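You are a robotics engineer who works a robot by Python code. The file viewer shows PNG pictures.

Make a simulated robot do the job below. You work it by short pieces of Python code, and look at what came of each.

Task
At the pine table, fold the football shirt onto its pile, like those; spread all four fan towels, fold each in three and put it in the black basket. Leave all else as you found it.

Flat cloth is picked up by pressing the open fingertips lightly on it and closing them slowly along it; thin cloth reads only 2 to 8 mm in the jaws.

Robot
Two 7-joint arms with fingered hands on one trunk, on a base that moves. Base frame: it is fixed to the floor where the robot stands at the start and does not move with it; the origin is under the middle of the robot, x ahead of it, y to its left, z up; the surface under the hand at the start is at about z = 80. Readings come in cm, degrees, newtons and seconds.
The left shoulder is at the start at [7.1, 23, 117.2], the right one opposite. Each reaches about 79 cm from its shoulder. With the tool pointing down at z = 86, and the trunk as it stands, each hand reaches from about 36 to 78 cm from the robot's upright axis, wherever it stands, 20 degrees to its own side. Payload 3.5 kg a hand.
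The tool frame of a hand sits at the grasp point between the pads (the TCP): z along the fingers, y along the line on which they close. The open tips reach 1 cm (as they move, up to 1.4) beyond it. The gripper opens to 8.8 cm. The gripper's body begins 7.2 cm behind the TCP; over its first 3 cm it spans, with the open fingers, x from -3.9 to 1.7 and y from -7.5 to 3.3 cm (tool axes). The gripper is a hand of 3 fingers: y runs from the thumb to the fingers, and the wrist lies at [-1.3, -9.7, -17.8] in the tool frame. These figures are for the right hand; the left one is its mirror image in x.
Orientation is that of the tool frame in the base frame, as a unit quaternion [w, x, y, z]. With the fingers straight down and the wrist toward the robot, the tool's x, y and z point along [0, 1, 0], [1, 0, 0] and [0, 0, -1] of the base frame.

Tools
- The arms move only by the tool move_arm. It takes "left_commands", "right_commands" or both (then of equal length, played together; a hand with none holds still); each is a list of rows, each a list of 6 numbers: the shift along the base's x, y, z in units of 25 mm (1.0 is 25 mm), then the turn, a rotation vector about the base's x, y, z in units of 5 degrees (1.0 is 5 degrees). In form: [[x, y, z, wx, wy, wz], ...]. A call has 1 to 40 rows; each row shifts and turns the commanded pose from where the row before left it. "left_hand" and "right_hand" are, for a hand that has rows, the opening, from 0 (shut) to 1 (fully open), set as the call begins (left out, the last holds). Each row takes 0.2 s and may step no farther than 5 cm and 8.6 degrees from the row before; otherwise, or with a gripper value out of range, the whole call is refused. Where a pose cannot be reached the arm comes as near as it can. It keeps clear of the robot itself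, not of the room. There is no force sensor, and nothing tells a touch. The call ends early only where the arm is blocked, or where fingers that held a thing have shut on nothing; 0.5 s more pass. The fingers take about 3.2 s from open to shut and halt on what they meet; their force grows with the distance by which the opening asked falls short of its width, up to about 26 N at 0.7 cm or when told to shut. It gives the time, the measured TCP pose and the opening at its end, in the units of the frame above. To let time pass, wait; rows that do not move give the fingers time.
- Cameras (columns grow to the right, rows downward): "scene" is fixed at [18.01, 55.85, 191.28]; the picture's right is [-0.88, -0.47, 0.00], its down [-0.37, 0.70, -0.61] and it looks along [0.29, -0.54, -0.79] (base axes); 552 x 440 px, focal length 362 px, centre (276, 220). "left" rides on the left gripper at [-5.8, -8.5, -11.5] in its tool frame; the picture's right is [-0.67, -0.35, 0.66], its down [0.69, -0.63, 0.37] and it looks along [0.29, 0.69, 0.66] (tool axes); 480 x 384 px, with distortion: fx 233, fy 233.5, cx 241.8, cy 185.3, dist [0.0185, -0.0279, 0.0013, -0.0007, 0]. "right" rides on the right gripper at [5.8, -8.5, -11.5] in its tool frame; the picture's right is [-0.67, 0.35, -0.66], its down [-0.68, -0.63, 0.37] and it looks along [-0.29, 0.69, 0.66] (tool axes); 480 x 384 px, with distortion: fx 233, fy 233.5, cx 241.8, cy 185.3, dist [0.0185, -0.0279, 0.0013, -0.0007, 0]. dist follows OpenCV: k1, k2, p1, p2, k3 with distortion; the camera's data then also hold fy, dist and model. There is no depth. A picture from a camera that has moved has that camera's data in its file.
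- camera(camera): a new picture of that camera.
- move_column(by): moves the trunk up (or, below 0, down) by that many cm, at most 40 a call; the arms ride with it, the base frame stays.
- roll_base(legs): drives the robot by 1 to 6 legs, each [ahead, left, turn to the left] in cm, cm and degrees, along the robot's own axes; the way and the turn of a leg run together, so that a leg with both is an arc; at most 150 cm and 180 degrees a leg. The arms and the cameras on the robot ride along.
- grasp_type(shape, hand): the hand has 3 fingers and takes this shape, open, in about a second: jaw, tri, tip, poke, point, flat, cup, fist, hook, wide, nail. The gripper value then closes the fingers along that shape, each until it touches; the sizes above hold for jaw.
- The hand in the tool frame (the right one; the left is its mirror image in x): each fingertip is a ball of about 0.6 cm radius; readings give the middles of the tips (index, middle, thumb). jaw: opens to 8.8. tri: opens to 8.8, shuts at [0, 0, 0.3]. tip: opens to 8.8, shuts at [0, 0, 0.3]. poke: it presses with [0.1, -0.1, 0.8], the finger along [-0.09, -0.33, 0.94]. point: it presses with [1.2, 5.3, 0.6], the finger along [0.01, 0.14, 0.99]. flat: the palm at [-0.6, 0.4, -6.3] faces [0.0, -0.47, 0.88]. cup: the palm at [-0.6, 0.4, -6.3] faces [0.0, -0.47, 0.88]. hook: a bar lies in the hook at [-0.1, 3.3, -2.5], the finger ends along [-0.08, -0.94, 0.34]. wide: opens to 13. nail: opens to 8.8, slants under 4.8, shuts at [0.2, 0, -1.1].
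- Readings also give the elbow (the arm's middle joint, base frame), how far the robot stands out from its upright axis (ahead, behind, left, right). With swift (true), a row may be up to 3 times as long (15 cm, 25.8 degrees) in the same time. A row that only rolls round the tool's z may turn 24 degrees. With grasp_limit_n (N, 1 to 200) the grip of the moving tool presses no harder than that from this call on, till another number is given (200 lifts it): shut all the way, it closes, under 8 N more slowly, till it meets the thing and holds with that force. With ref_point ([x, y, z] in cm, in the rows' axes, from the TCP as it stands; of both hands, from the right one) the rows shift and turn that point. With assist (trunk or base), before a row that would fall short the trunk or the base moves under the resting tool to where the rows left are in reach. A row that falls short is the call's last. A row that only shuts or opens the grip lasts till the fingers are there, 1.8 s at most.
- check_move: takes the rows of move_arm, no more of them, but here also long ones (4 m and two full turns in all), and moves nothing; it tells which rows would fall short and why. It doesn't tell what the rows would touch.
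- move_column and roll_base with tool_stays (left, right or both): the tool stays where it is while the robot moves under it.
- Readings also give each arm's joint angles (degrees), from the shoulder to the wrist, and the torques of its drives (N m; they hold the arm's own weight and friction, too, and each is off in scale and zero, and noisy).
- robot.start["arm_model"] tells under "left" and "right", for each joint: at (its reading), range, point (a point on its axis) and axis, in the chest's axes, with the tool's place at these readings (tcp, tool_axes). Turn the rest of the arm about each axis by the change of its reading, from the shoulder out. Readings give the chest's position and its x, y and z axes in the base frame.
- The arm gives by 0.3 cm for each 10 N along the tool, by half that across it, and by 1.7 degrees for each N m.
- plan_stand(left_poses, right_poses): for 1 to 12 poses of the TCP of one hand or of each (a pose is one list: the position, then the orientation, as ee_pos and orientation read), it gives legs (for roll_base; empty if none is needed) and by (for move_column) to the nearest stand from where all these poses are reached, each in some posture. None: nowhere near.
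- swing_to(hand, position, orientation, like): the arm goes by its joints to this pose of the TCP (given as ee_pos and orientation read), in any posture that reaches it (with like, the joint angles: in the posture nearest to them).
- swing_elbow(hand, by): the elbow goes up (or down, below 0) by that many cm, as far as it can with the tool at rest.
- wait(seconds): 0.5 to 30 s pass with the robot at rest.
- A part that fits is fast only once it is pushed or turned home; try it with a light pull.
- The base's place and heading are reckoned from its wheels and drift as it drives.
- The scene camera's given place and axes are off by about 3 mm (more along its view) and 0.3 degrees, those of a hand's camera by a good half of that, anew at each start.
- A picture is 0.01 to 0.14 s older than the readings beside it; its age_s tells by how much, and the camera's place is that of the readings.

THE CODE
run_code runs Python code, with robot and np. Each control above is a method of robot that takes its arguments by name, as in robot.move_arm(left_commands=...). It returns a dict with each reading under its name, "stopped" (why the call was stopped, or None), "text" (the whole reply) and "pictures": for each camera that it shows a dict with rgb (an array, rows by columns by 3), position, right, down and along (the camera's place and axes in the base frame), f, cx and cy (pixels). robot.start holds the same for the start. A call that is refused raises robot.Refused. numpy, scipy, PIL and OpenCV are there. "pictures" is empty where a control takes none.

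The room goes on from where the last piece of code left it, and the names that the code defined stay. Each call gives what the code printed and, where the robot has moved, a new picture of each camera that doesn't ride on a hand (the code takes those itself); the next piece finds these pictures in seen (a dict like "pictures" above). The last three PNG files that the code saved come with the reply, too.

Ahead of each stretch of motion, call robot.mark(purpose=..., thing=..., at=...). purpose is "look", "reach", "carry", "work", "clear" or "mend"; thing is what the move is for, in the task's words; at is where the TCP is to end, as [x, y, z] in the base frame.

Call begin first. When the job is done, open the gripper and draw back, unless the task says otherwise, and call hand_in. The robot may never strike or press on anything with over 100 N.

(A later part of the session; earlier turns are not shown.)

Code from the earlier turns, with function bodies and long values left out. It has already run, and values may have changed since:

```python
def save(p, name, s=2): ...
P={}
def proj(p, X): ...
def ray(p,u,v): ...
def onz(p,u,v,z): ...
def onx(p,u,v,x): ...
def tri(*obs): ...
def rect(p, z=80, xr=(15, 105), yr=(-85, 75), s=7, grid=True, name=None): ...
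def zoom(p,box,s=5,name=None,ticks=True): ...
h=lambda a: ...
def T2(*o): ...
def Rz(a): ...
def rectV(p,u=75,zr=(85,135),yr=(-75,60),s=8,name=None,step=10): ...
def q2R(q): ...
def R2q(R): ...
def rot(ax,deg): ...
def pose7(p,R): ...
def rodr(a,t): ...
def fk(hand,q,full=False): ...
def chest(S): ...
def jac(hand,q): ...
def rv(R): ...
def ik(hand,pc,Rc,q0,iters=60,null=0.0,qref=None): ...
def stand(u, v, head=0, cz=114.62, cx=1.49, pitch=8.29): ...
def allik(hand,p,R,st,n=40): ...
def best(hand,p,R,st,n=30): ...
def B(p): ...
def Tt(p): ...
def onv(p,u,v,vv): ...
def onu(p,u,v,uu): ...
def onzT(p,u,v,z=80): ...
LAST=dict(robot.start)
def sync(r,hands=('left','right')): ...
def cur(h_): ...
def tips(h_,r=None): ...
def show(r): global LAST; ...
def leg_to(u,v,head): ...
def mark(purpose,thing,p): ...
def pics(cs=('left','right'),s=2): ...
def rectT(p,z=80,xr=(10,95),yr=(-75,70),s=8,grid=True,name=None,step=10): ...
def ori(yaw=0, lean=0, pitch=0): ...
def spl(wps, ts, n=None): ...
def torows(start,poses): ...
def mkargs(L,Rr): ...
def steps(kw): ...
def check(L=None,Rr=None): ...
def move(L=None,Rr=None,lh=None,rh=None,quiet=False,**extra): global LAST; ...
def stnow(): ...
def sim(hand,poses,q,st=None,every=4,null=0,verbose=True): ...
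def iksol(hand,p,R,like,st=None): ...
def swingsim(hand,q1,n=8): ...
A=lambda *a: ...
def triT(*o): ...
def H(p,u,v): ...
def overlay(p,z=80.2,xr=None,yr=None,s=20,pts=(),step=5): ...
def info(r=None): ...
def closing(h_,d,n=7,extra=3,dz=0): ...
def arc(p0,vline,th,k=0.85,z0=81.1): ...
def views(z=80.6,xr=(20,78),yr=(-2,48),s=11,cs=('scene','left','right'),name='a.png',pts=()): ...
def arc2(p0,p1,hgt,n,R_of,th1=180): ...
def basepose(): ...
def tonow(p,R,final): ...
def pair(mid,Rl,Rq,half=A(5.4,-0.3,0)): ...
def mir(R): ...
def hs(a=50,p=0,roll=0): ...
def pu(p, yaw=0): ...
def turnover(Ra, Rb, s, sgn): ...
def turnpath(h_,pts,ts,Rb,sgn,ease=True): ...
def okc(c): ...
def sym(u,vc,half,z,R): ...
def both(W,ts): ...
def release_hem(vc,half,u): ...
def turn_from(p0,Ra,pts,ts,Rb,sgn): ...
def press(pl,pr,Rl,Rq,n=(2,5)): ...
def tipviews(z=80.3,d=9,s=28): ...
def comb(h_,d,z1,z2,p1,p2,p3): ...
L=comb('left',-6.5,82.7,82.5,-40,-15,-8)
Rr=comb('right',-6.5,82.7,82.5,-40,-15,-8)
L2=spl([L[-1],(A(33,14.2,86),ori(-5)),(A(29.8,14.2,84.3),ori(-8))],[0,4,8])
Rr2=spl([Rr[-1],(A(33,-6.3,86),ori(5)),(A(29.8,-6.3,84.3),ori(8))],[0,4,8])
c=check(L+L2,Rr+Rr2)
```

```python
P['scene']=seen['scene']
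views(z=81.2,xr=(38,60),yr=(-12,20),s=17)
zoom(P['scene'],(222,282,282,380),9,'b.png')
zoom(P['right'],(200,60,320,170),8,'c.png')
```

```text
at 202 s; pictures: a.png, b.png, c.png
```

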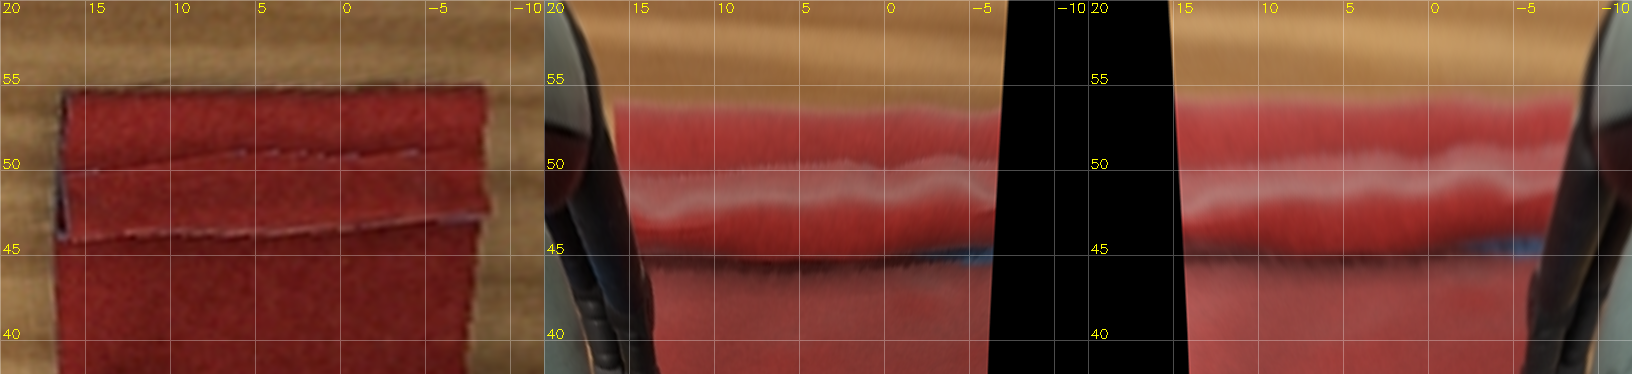

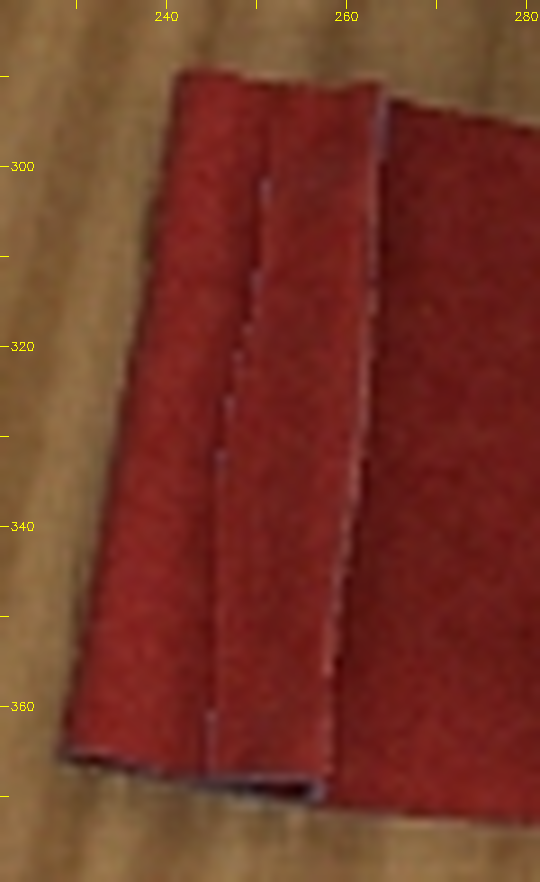

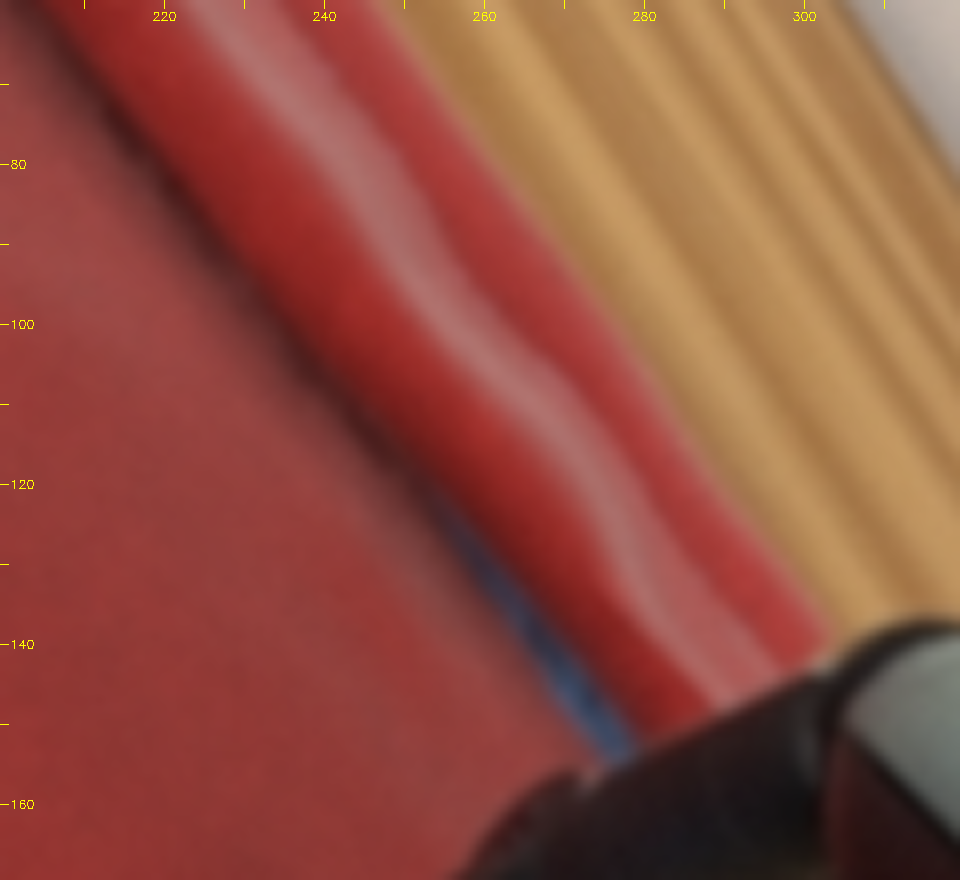

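```python
pl=A(50.4,12.2,81.5); pr=A(51.1,-4.4,81.5); Rp=ori(0,0,6)
L=spl([cur('left'),(A(42,13,86),ori(-3,0,3)),(pl+A(0,0,2.2),Rp),(pl+A(0,0,0.7),Rp),(pl,Rp)],[0,5,9,11,13])
Rr=spl([cur('right'),(A(42,-5.3,86),ori(3,0,3)),(pr+A(0,0,2.2),Rp),(pr+A(0,0,0.7),Rp),(pr,Rp)],[0,5,9,11,13])
c=check(L,Rr)
if okc(c):
    mark('mend','red fan towel',pl)
    r=move(L,Rr,0.24,0.24); info(); pics()
```

```text
{'left_commands': (np.float64(2.8), np.float64(1.2), 13), 'right_commands': (np.float64(3.1), np.float64(1.2), 13)} every row is in reach
t 204.9 stopped None base [-1.37, 3.52, 21.4]
  left [50.36 12.11 81.75] open 2.12 q [54, 34, -64, 95, 54, -89, 98] el [ 29.  38. 104.]
  right [51.14 -4.27 81.76] open 1.98 q [70, 37, -85, 92, 60, -76, 107] el [ 32. -30. 111.]
  > left joints allow a turn about the tool's z of: [130.0, -90.0]
  > right joints allow a turn about the tool's z of: [60.0, -40.0]
   left cmd [50.4 12.2 81.5] tips [[51.92, 11.52, 81.31], [51.88, 13.0, 81.29], [48.64, 12.15, 81.73]] tq [10.85, 2.4, 3.96, 2.28, 0.05, 0.13, -0.06]
   right cmd [51.1 -4.4 81.5] tips [[52.63, -3.81, 81.24], [52.78, -5.24, 81.31], [49.41, -4.29, 81.63]] tq [11.76, 2.73, 4.07, 1.27, 0.09, -0.05, -0.03]
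at 205 s; pictures: scene, left.png, right.png
```

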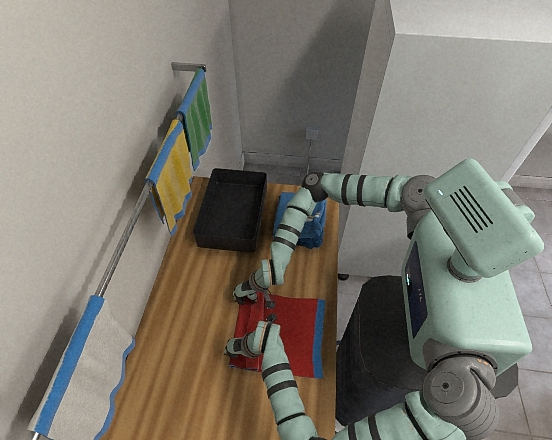

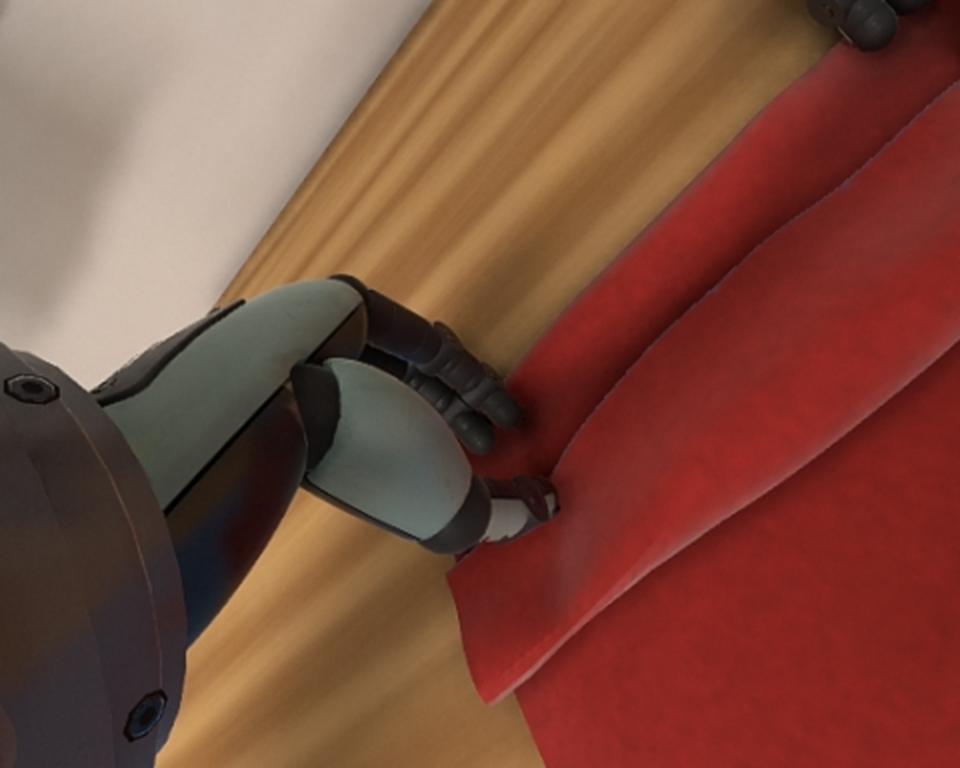

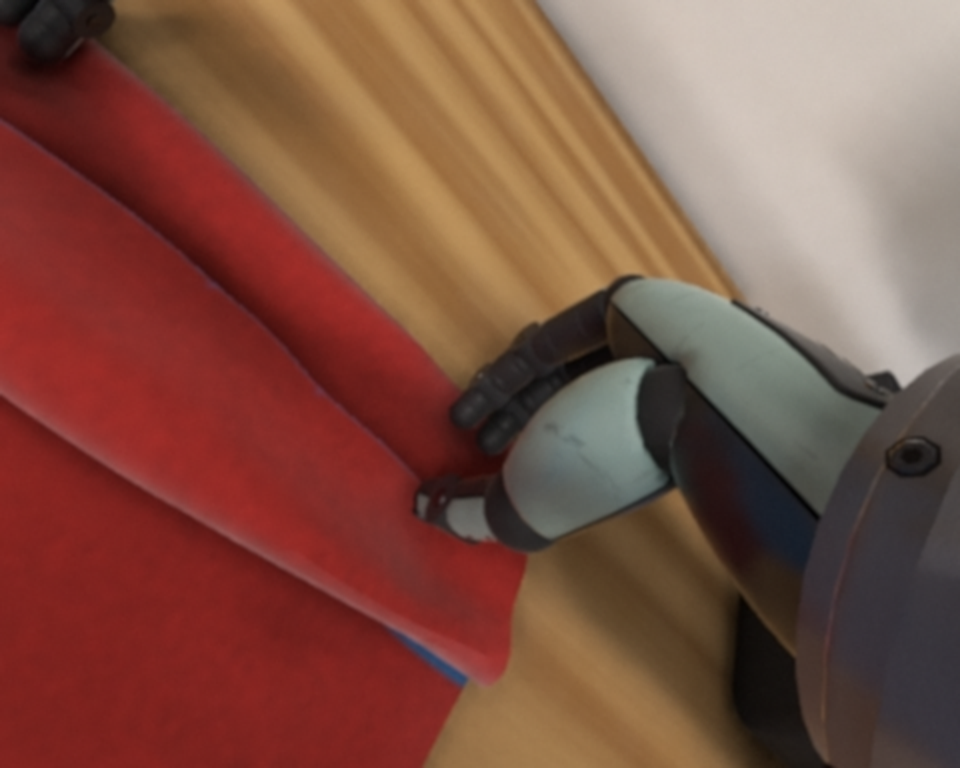

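```python
def spread(h_,d,pitch,n=12,dz=-0.05):
    p,R=cur(h_); return spl([(p,R),(p+A(d,0,dz),ori(0,0,pitch))],[0,n])
mark('mend','red fan towel',[47,12.2,81.5])
r=move(spread('left',-3.3,1.5),spread('right',-3.3,1.5),1,1); info(); pics()
```

```text
t 207.9 stopped None base [-1.37, 3.51, 21.4]
  left [47.04 12.19 81.7 ] open 8.5 q [50, 36, -66, 105, 47, -93, 106] el [ 27.  40. 103.]
  right [47.78 -4.27 81.69] open 8.21 q [67, 40, -86, 103, 52, -82, 117] el [ 31. -32. 110.]
  > left joints allow a turn about the tool's z of: [60.0, -80.0]
  > right joints allow a turn about the tool's z of: [50.0, -60.0]
   left cmd [47.1  12.2  81.45] tips [[52.0, 11.68, 81.35], [51.83, 13.1, 81.2], [42.01, 12.15, 81.65]] tq [11.01, 2.24, 4.6, 2.58, 0.01, -0.05, -0.03]
   right cmd [47.8  -4.4  81.45] tips [[52.7, -3.82, 81.27], [52.68, -5.16, 81.11], [42.74, -4.31, 81.71]] tq [11.25, 2.84, 4.47, 1.78, -0.02, -0.1, 0.06]
at 208 s; pictures: scene, left.png, right.png
```

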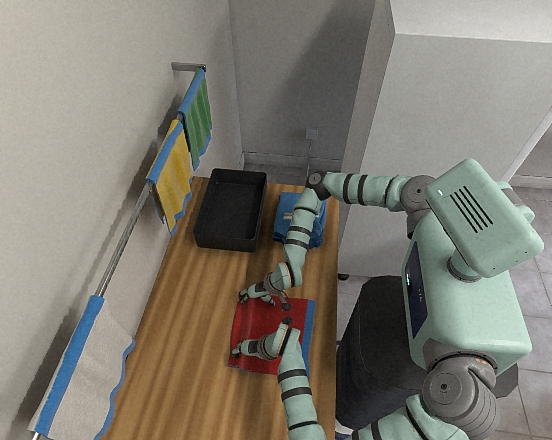

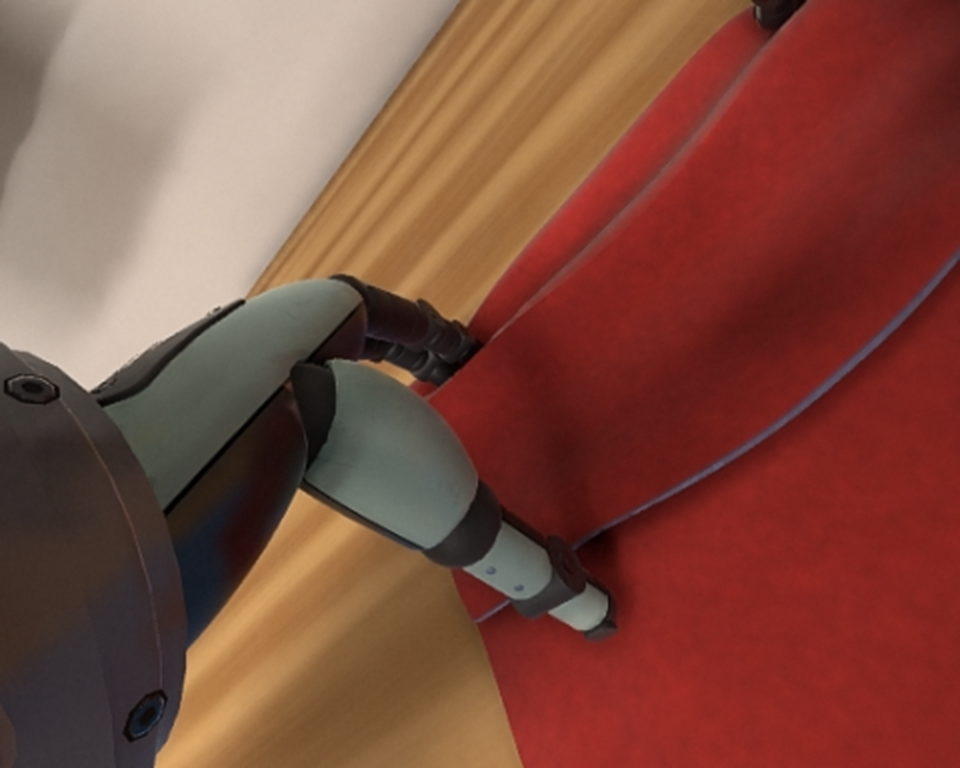

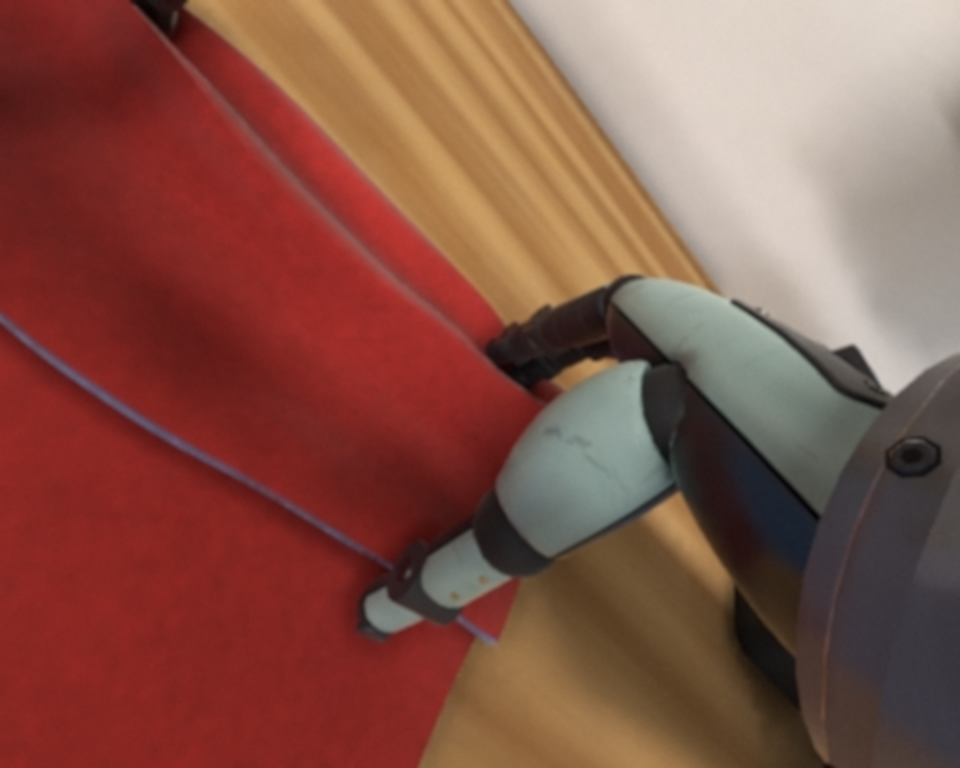

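```python
L=spl([cur('left'),(A(47.8,12.3,84),ori(0)),(A(41,13.5,87),ori(-3)),(A(33.3,14.2,85),ori(-5))],[0,3,7,12])
Rr=spl([cur('right'),(A(48.5,-4.5,84),ori(0)),(A(41,-5.6,87),ori(3)),(A(33.3,-6.3,85),ori(5))],[0,3,7,12])
c=check(L,Rr)
if okc(c):
    mark('reach','red fan towel',L[-1][0])
    r=move(L[:3],Rr[:3],quiet=True); r=move(L[3:],Rr[3:],0.43,0.43); pics(('left','right')); P['scene']=robot.camera(camera='scene')['pictures']['scene']
    views(z=80.8,xr=(24,62),yr=(-12,20),s=17)
```

```text
{'left_commands': (np.float64(2.4), np.float64(0.8), 12), 'right_commands': (np.float64(2.6), np.float64(0.8), 12)} every row is in reach
t 211.8 stopped None base [-1.37, 3.51, 21.4]
  left [33.18 14.16 85.28] open 3.78 q [39, 45, -70, 136, 47, -115, 121] el [ 22.  45. 102.]
  right [33.19 -6.2  85.26] open 3.56 q [61, 47, -91, 136, 50, -108, 138] el [ 28. -36. 109.]
  > left joints allow a turn about the tool's z of: [80.0, -60.0]
  > right joints allow a turn about the tool's z of: [20.0, -210.0]
at 212 s; pictures: scene, left.png, right.png, a.png
```

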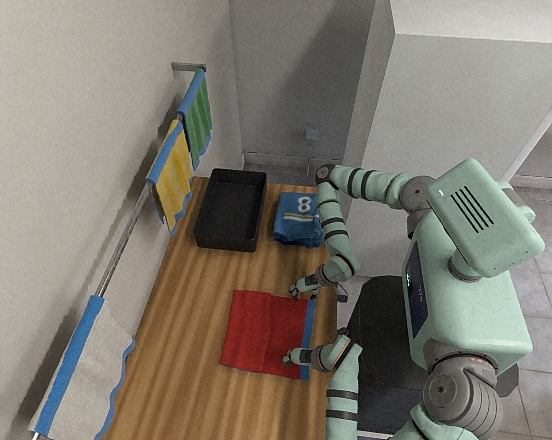

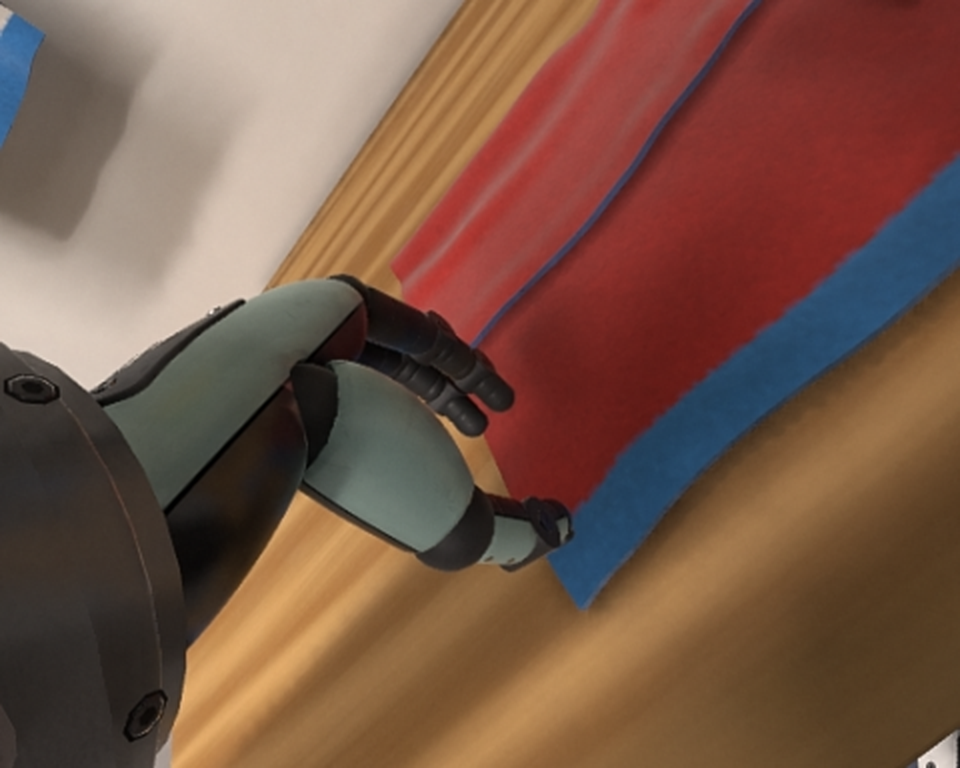

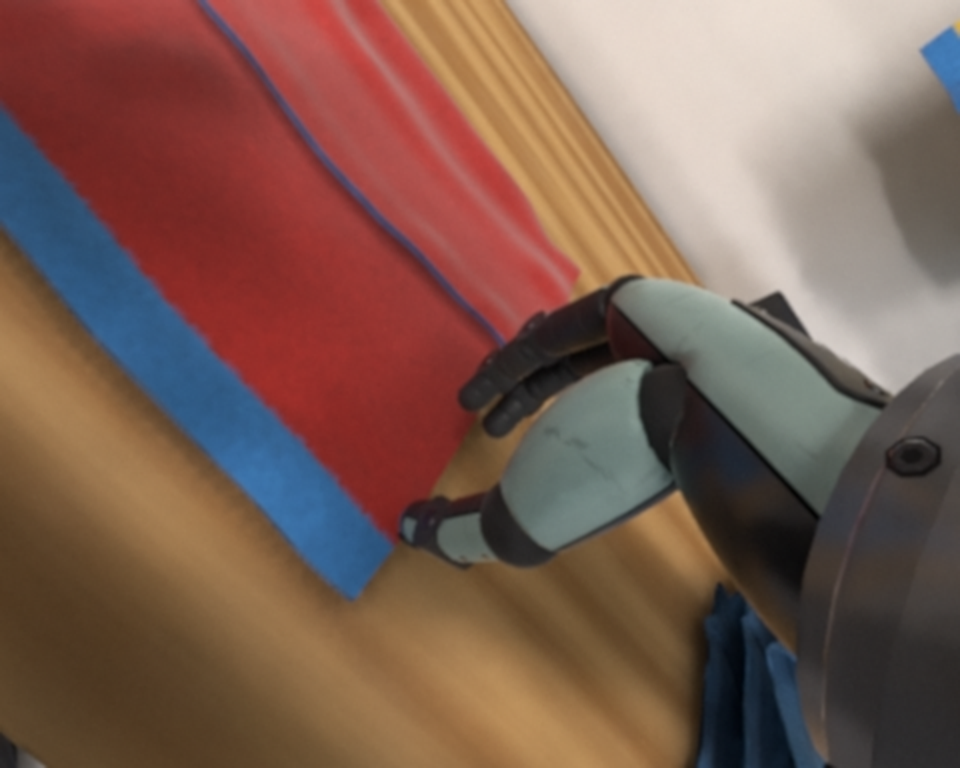

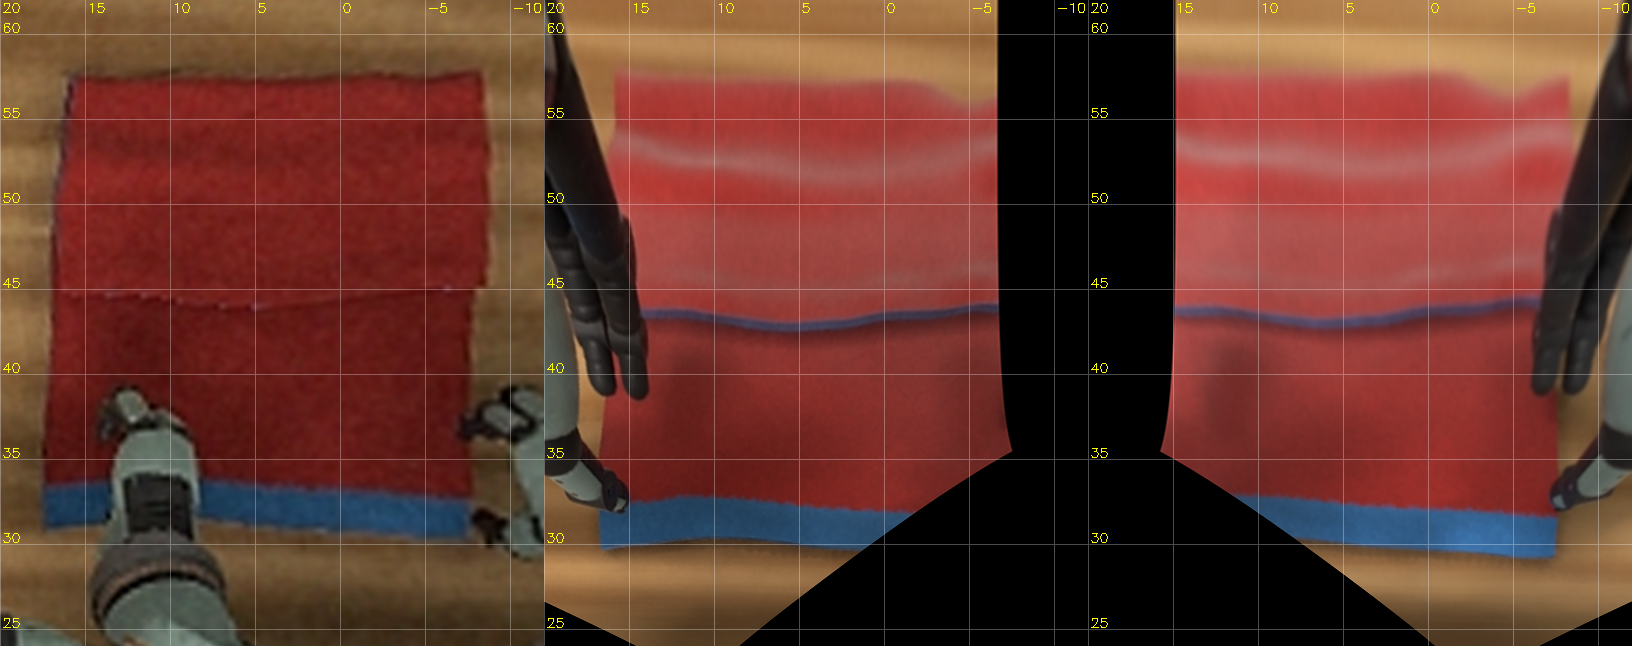

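```python
def gap(h_): 
    t=np.array(LAST[h_+'_fingertips']); return round((t[0,1]+t[1,1])/2-t[2,1],2)
mark('reach','red fan towel',[33.1,14.7,80.9])
r=move(*press(A(33.15,14.7,80.9),A(32.5,-5.5,80.9),ori(-3),ori(3),(3,5)),quiet=True); info()
mark('work','red fan towel',[51,14,83.3])
r=move(closing('left',1.6,6,3),closing('right',1.6,6,3),0,0,quiet=True); print(gap('left'),gap('right')); pics()
```

```text
left cmd [33.15 14.7  80.9 ] tips [[35.37, 13.99, 80.98], [35.6, 15.43, 80.94], [30.52, 14.72, 81.02]] tq [6.62, 3.04, 2.64, 3.47, 0.16, 0.19, -0.02]
   right cmd [32.5 -5.5 80.9] tips [[34.86, -4.72, 80.94], [35.01, -6.08, 80.91], [29.92, -5.6, 80.92]] tq [7.48, 2.53, 2.17, 3.02, 0.33, 0.33, 0.0]
1.52 1.54
at 216 s; pictures: scene, left.png, right.png
```

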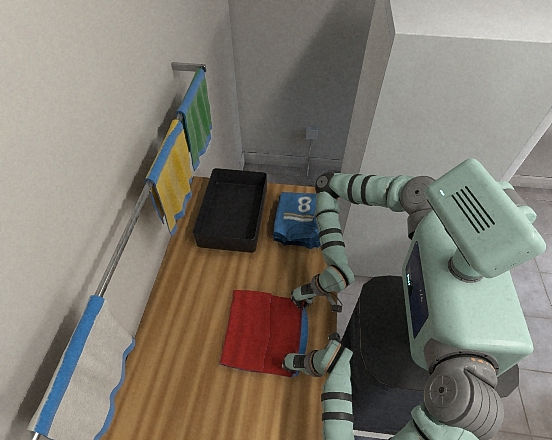

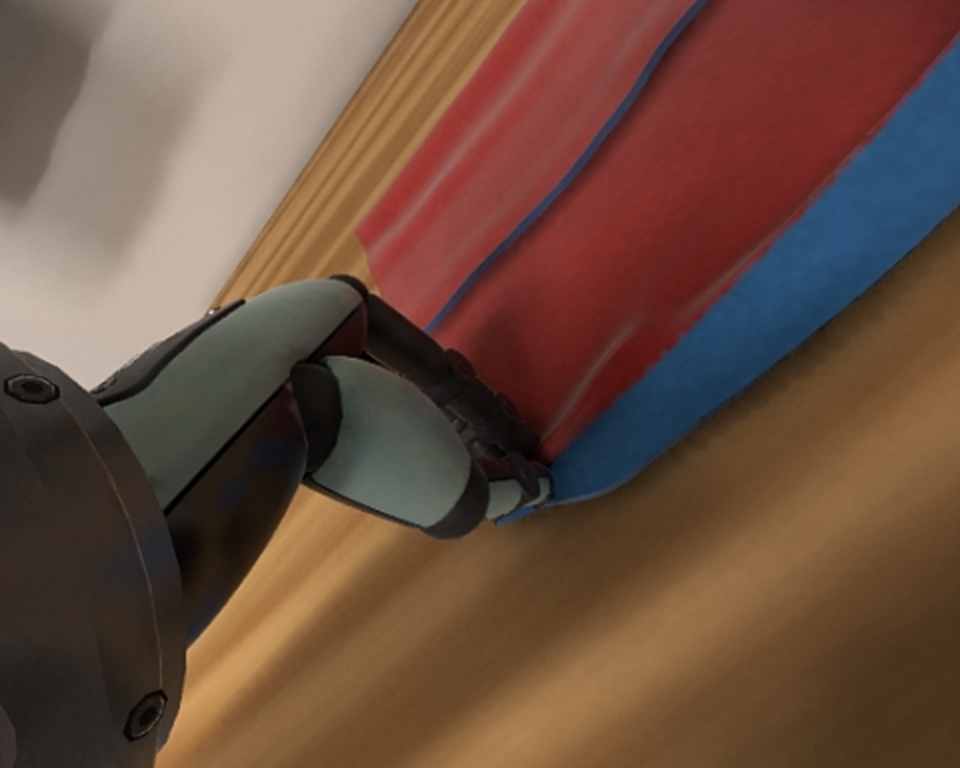

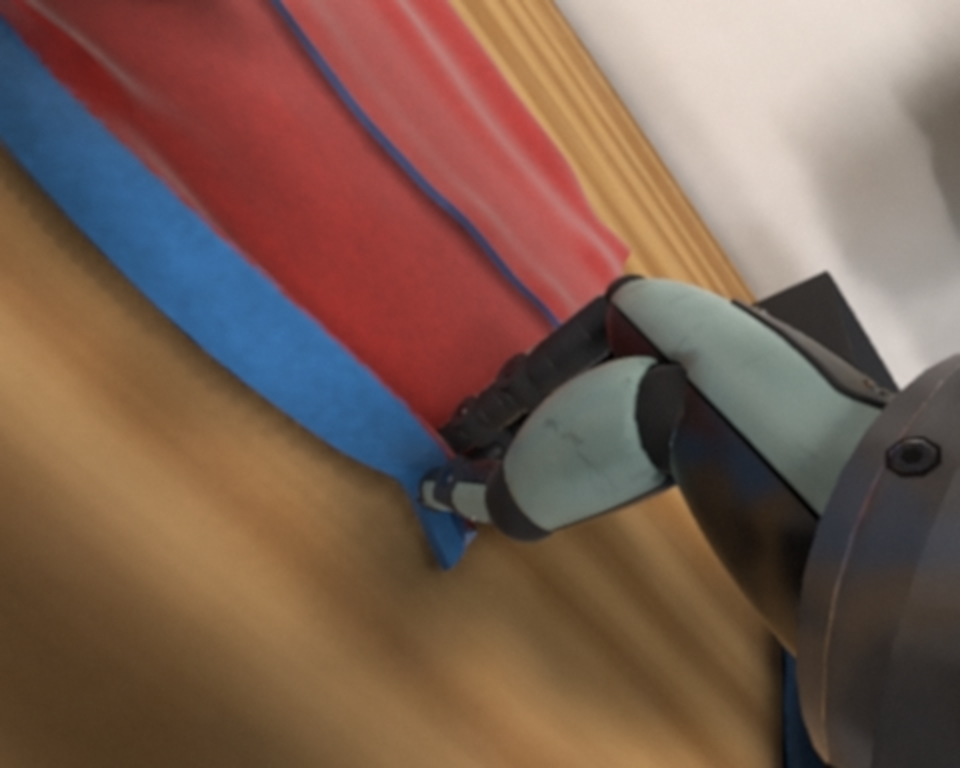

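```python
L=arc2(cur('left')[0]+A(0,0,.3),A(51.2,13.9,83.7),5.2,15,lambda s:ori(-3*(1-s),0,55*s))
Rr=arc2(cur('right')[0]+A(0,0,.3),A(51.7,-6.6,83.7),5.4,15,lambda s:ori(3*(1-s),0,55*s))
o=sim('right',Rr,np.array(LAST['right_joint angles']),every=7)
c=check(L,Rr)
if okc(c):
    r=move(L,Rr); print(gap('left'),gap('right')); pics(); P['scene']=robot.camera(camera='scene')['pictures']['scene']
    views(z=81.2,xr=(34,66),yr=(-14,22),s=15)
```

```text
right 0 p[34.3, -5.4, 82.4] e0.0 m16(j4) q[61, 44, -92, 128, 51, -101, 135] el[29, -35, 108] wr[26, -7, 101]
  right 7 p[43.8, -6.1, 88.0] e0.0 m45(j4) q[76, 45, -81, 99, 97, -87, 97] el[32, -33, 116] wr[44, -8, 108]
  right 14 p[51.7, -6.6, 83.7] e0.8 m0(j4) q[80, 2, -62, 2, 113, -108, 46] el[33, -11, 112] wr[60, -8, 102]
{'left_commands': (np.float64(1.8), np.float64(3.7), 15), 'right_commands': (np.float64(1.9), np.float64(3.7), 15)} every row is in reach
t 220.5 stopped None base [-1.37, 3.51, 21.4]
  left [51.29 13.76 83.79] open 0.0 q [73, 12, -57, 26, 110, -114, 62] el [ 34.  24. 110.]
  right [51.71 -6.41 83.85] open 0.0 q [78, 8, -72, 14, 123, -108, 54] el [ 34. -14. 111.]
  > left joints allow a turn about the tool's z of: [20.0, -10.0]
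  > right joints allow a turn about the tool's z of: [0.0, -10.0]
1.27 1.44
at 221 s; pictures: scene, left.png, right.png, a.png
```

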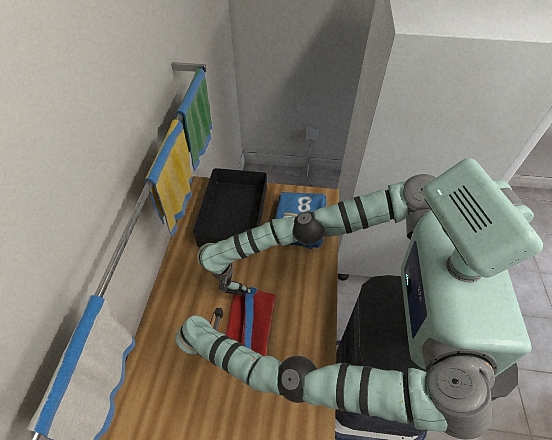

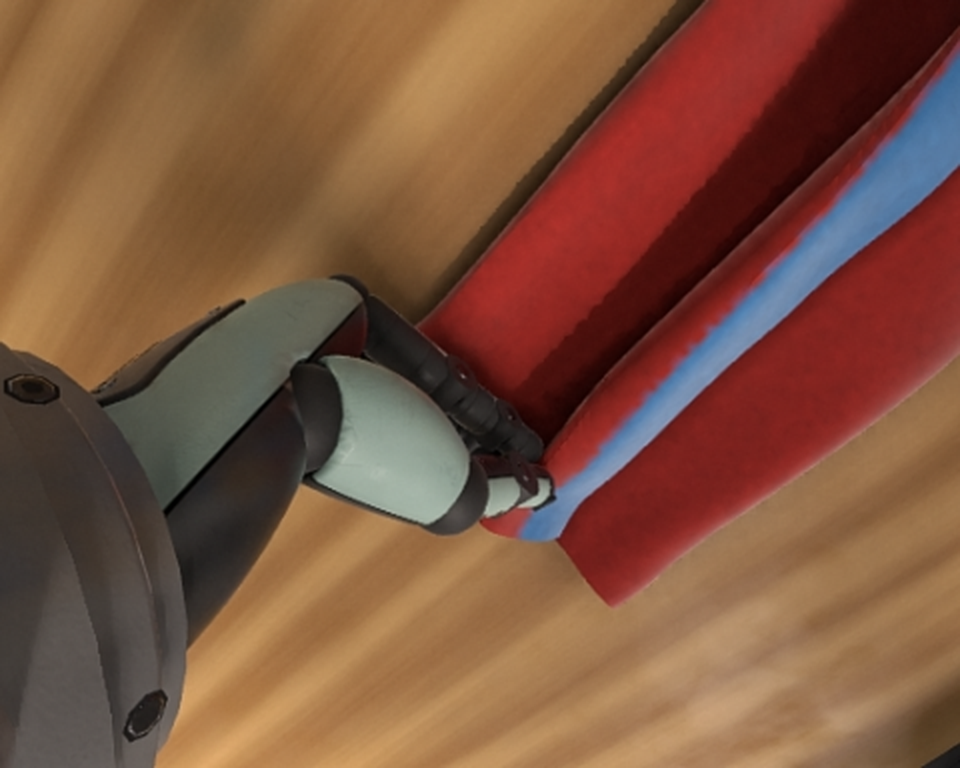

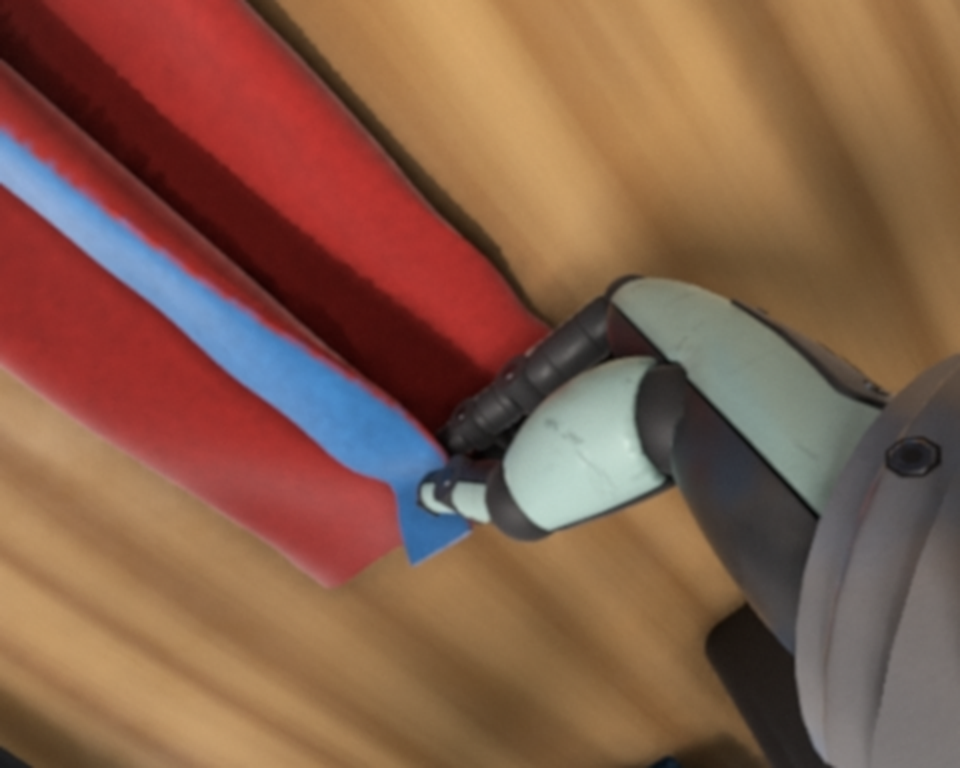

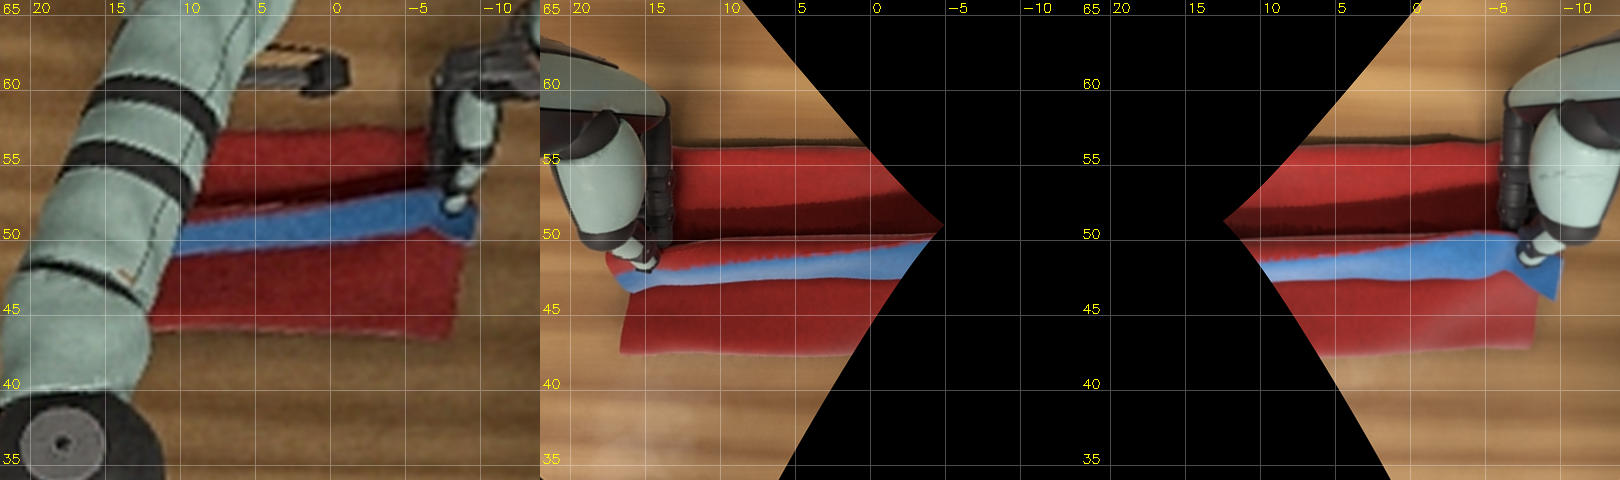

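```python
L=spl([cur('left'),(A(52,13.9,83.7),ori(0,0,48)),(A(54.5,13.6,84),ori(0,0,28)),(A(52,12.8,85.5),ori(0,0,8)),(A(48,12.2,84.6),ori(0,0,-6))],[0,2,6,9,12])
Rr=spl([cur('right'),(A(52.5,-6.6,83.7),ori(0,0,48)),(A(55,-6.2,84),ori(0,0,28)),(A(52.5,-5.2,85.5),ori(0,0,8)),(A(48.5,-4.4,84.6),ori(0,0,-6))],[0,2,6,9,12])
c=check(L,Rr)
if okc(c):
    mark('clear','red fan towel',L[-1][0])
    r=move(L,Rr,0.24,0.24); pics(); P['scene']=robot.camera(camera='scene')['pictures']['scene']
    views(z=81.6,xr=(36,64),yr=(-12,20),s=17,pts=list(tips('left'))+list(tips('right')))
```

```text
{'left_commands': (np.float64(1.6), np.float64(6.7), 12), 'right_commands': (np.float64(1.6), np.float64(6.7), 12)} every row is in reach
t 224.1 stopped None base [-1.37, 3.51, 21.4]
  left [47.88 12.15 84.79] open 2.23 q [51, 38, -67, 110, 43, -96, 111] el [ 27.  41. 104.]
  right [48.34 -4.29 84.88] open 2.3 q [71, 41, -89, 108, 48, -87, 126] el [ 32. -32. 112.]
  > left joints allow a turn about the tool's z of: [60.0, -80.0]
  > right joints allow a turn about the tool's z of: [80.0, -260.0]
at 224 s; pictures: scene, left.png, right.png, a.png
```

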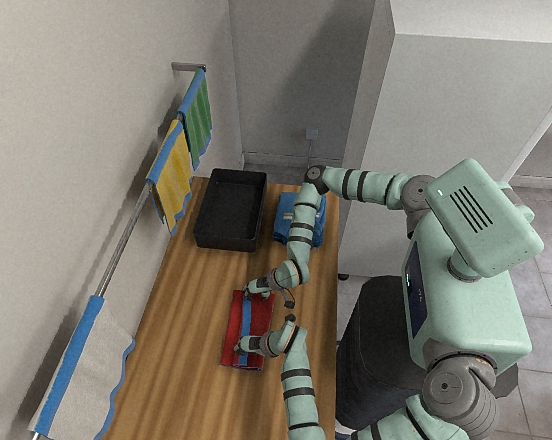

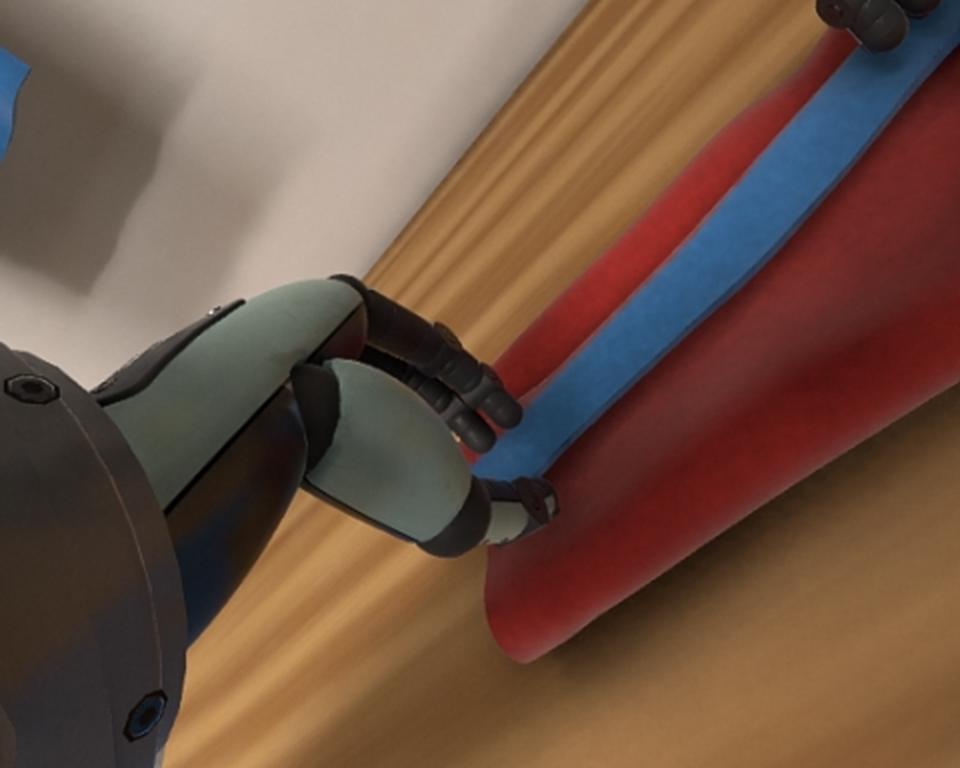

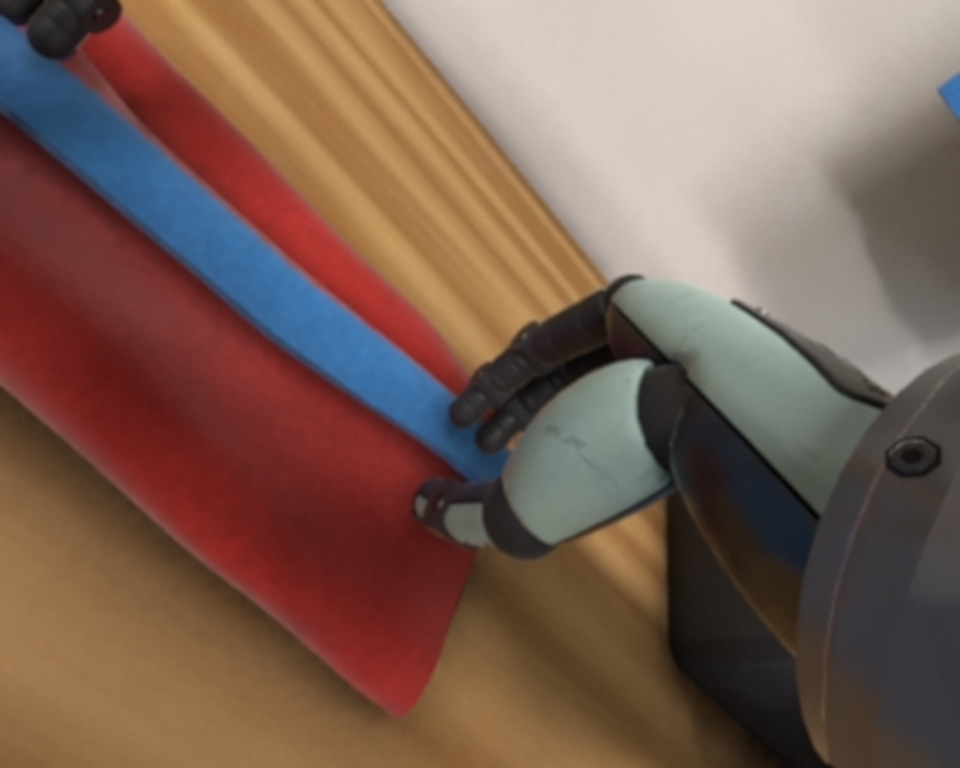

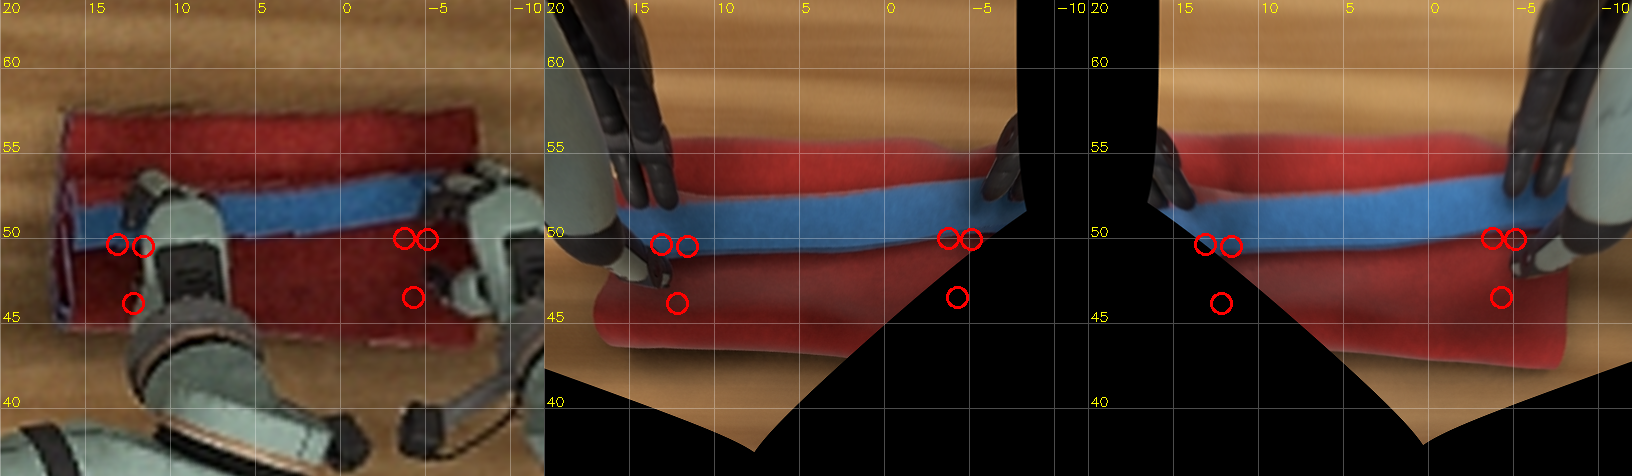

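```python
Rp=ori(0,0,-5.5)
mark('work','red fan towel',[48.1,12.2,81.9])
r=move(*press(A(48.2,12.2,81.9),A(49.5,-4.4,81.9),Rp,Rp,(2,4)),quiet=True); info()
r=move(spread('left',0,-2,2,0)*1,spread('right',0,-2,2,0),1,1); info(); pics()
```

```text
left cmd [48.2 12.2 81.9] tips [[49.69, 11.53, 82.03], [49.77, 13.01, 82.1], [46.34, 12.09, 81.79]] tq [10.0, 2.98, 3.7, 2.35, 0.11, 0.02, -0.08]
   right cmd [49.5 -4.4 81.9] tips [[51.01, -3.78, 82.11], [50.93, -5.11, 82.13], [47.56, -4.3, 81.79]] tq [11.4, 3.47, 4.41, 1.6, -0.15, -0.05, 0.0]
t 226.3 stopped None base [-1.37, 3.51, 21.4]
  left [48.08 12.12 82.05] open 8.53 q [52, 37, -69, 104, 44, -91, 108] el [ 28.  40. 104.]
  right [49.39 -4.26 82.15] open 8.78 q [70, 39, -90, 101, 49, -81, 120] el [ 32. -31. 111.]
  > left joints allow a turn about the tool's z of: [60.0, -80.0]
  > right joints allow a turn about the tool's z of: [50.0, -360.0]
   left cmd [48.2 12.2 81.9] tips [[53.88, 11.51, 82.48], [54.38, 12.96, 82.39], [42.01, 12.03, 82.05]] tq [12.01, 2.3, 4.94, 2.76, -0.31, -0.04, -0.04]
   right cmd [49.5 -4.4 81.9] tips [[54.69, -3.79, 82.3], [55.08, -5.16, 82.22], [43.2, -4.11, 82.38]] tq [12.56, 3.38, 5.24, 2.02, -0.4, -0.21, 0.06]
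at 227 s; pictures: scene, left.png, right.png
```

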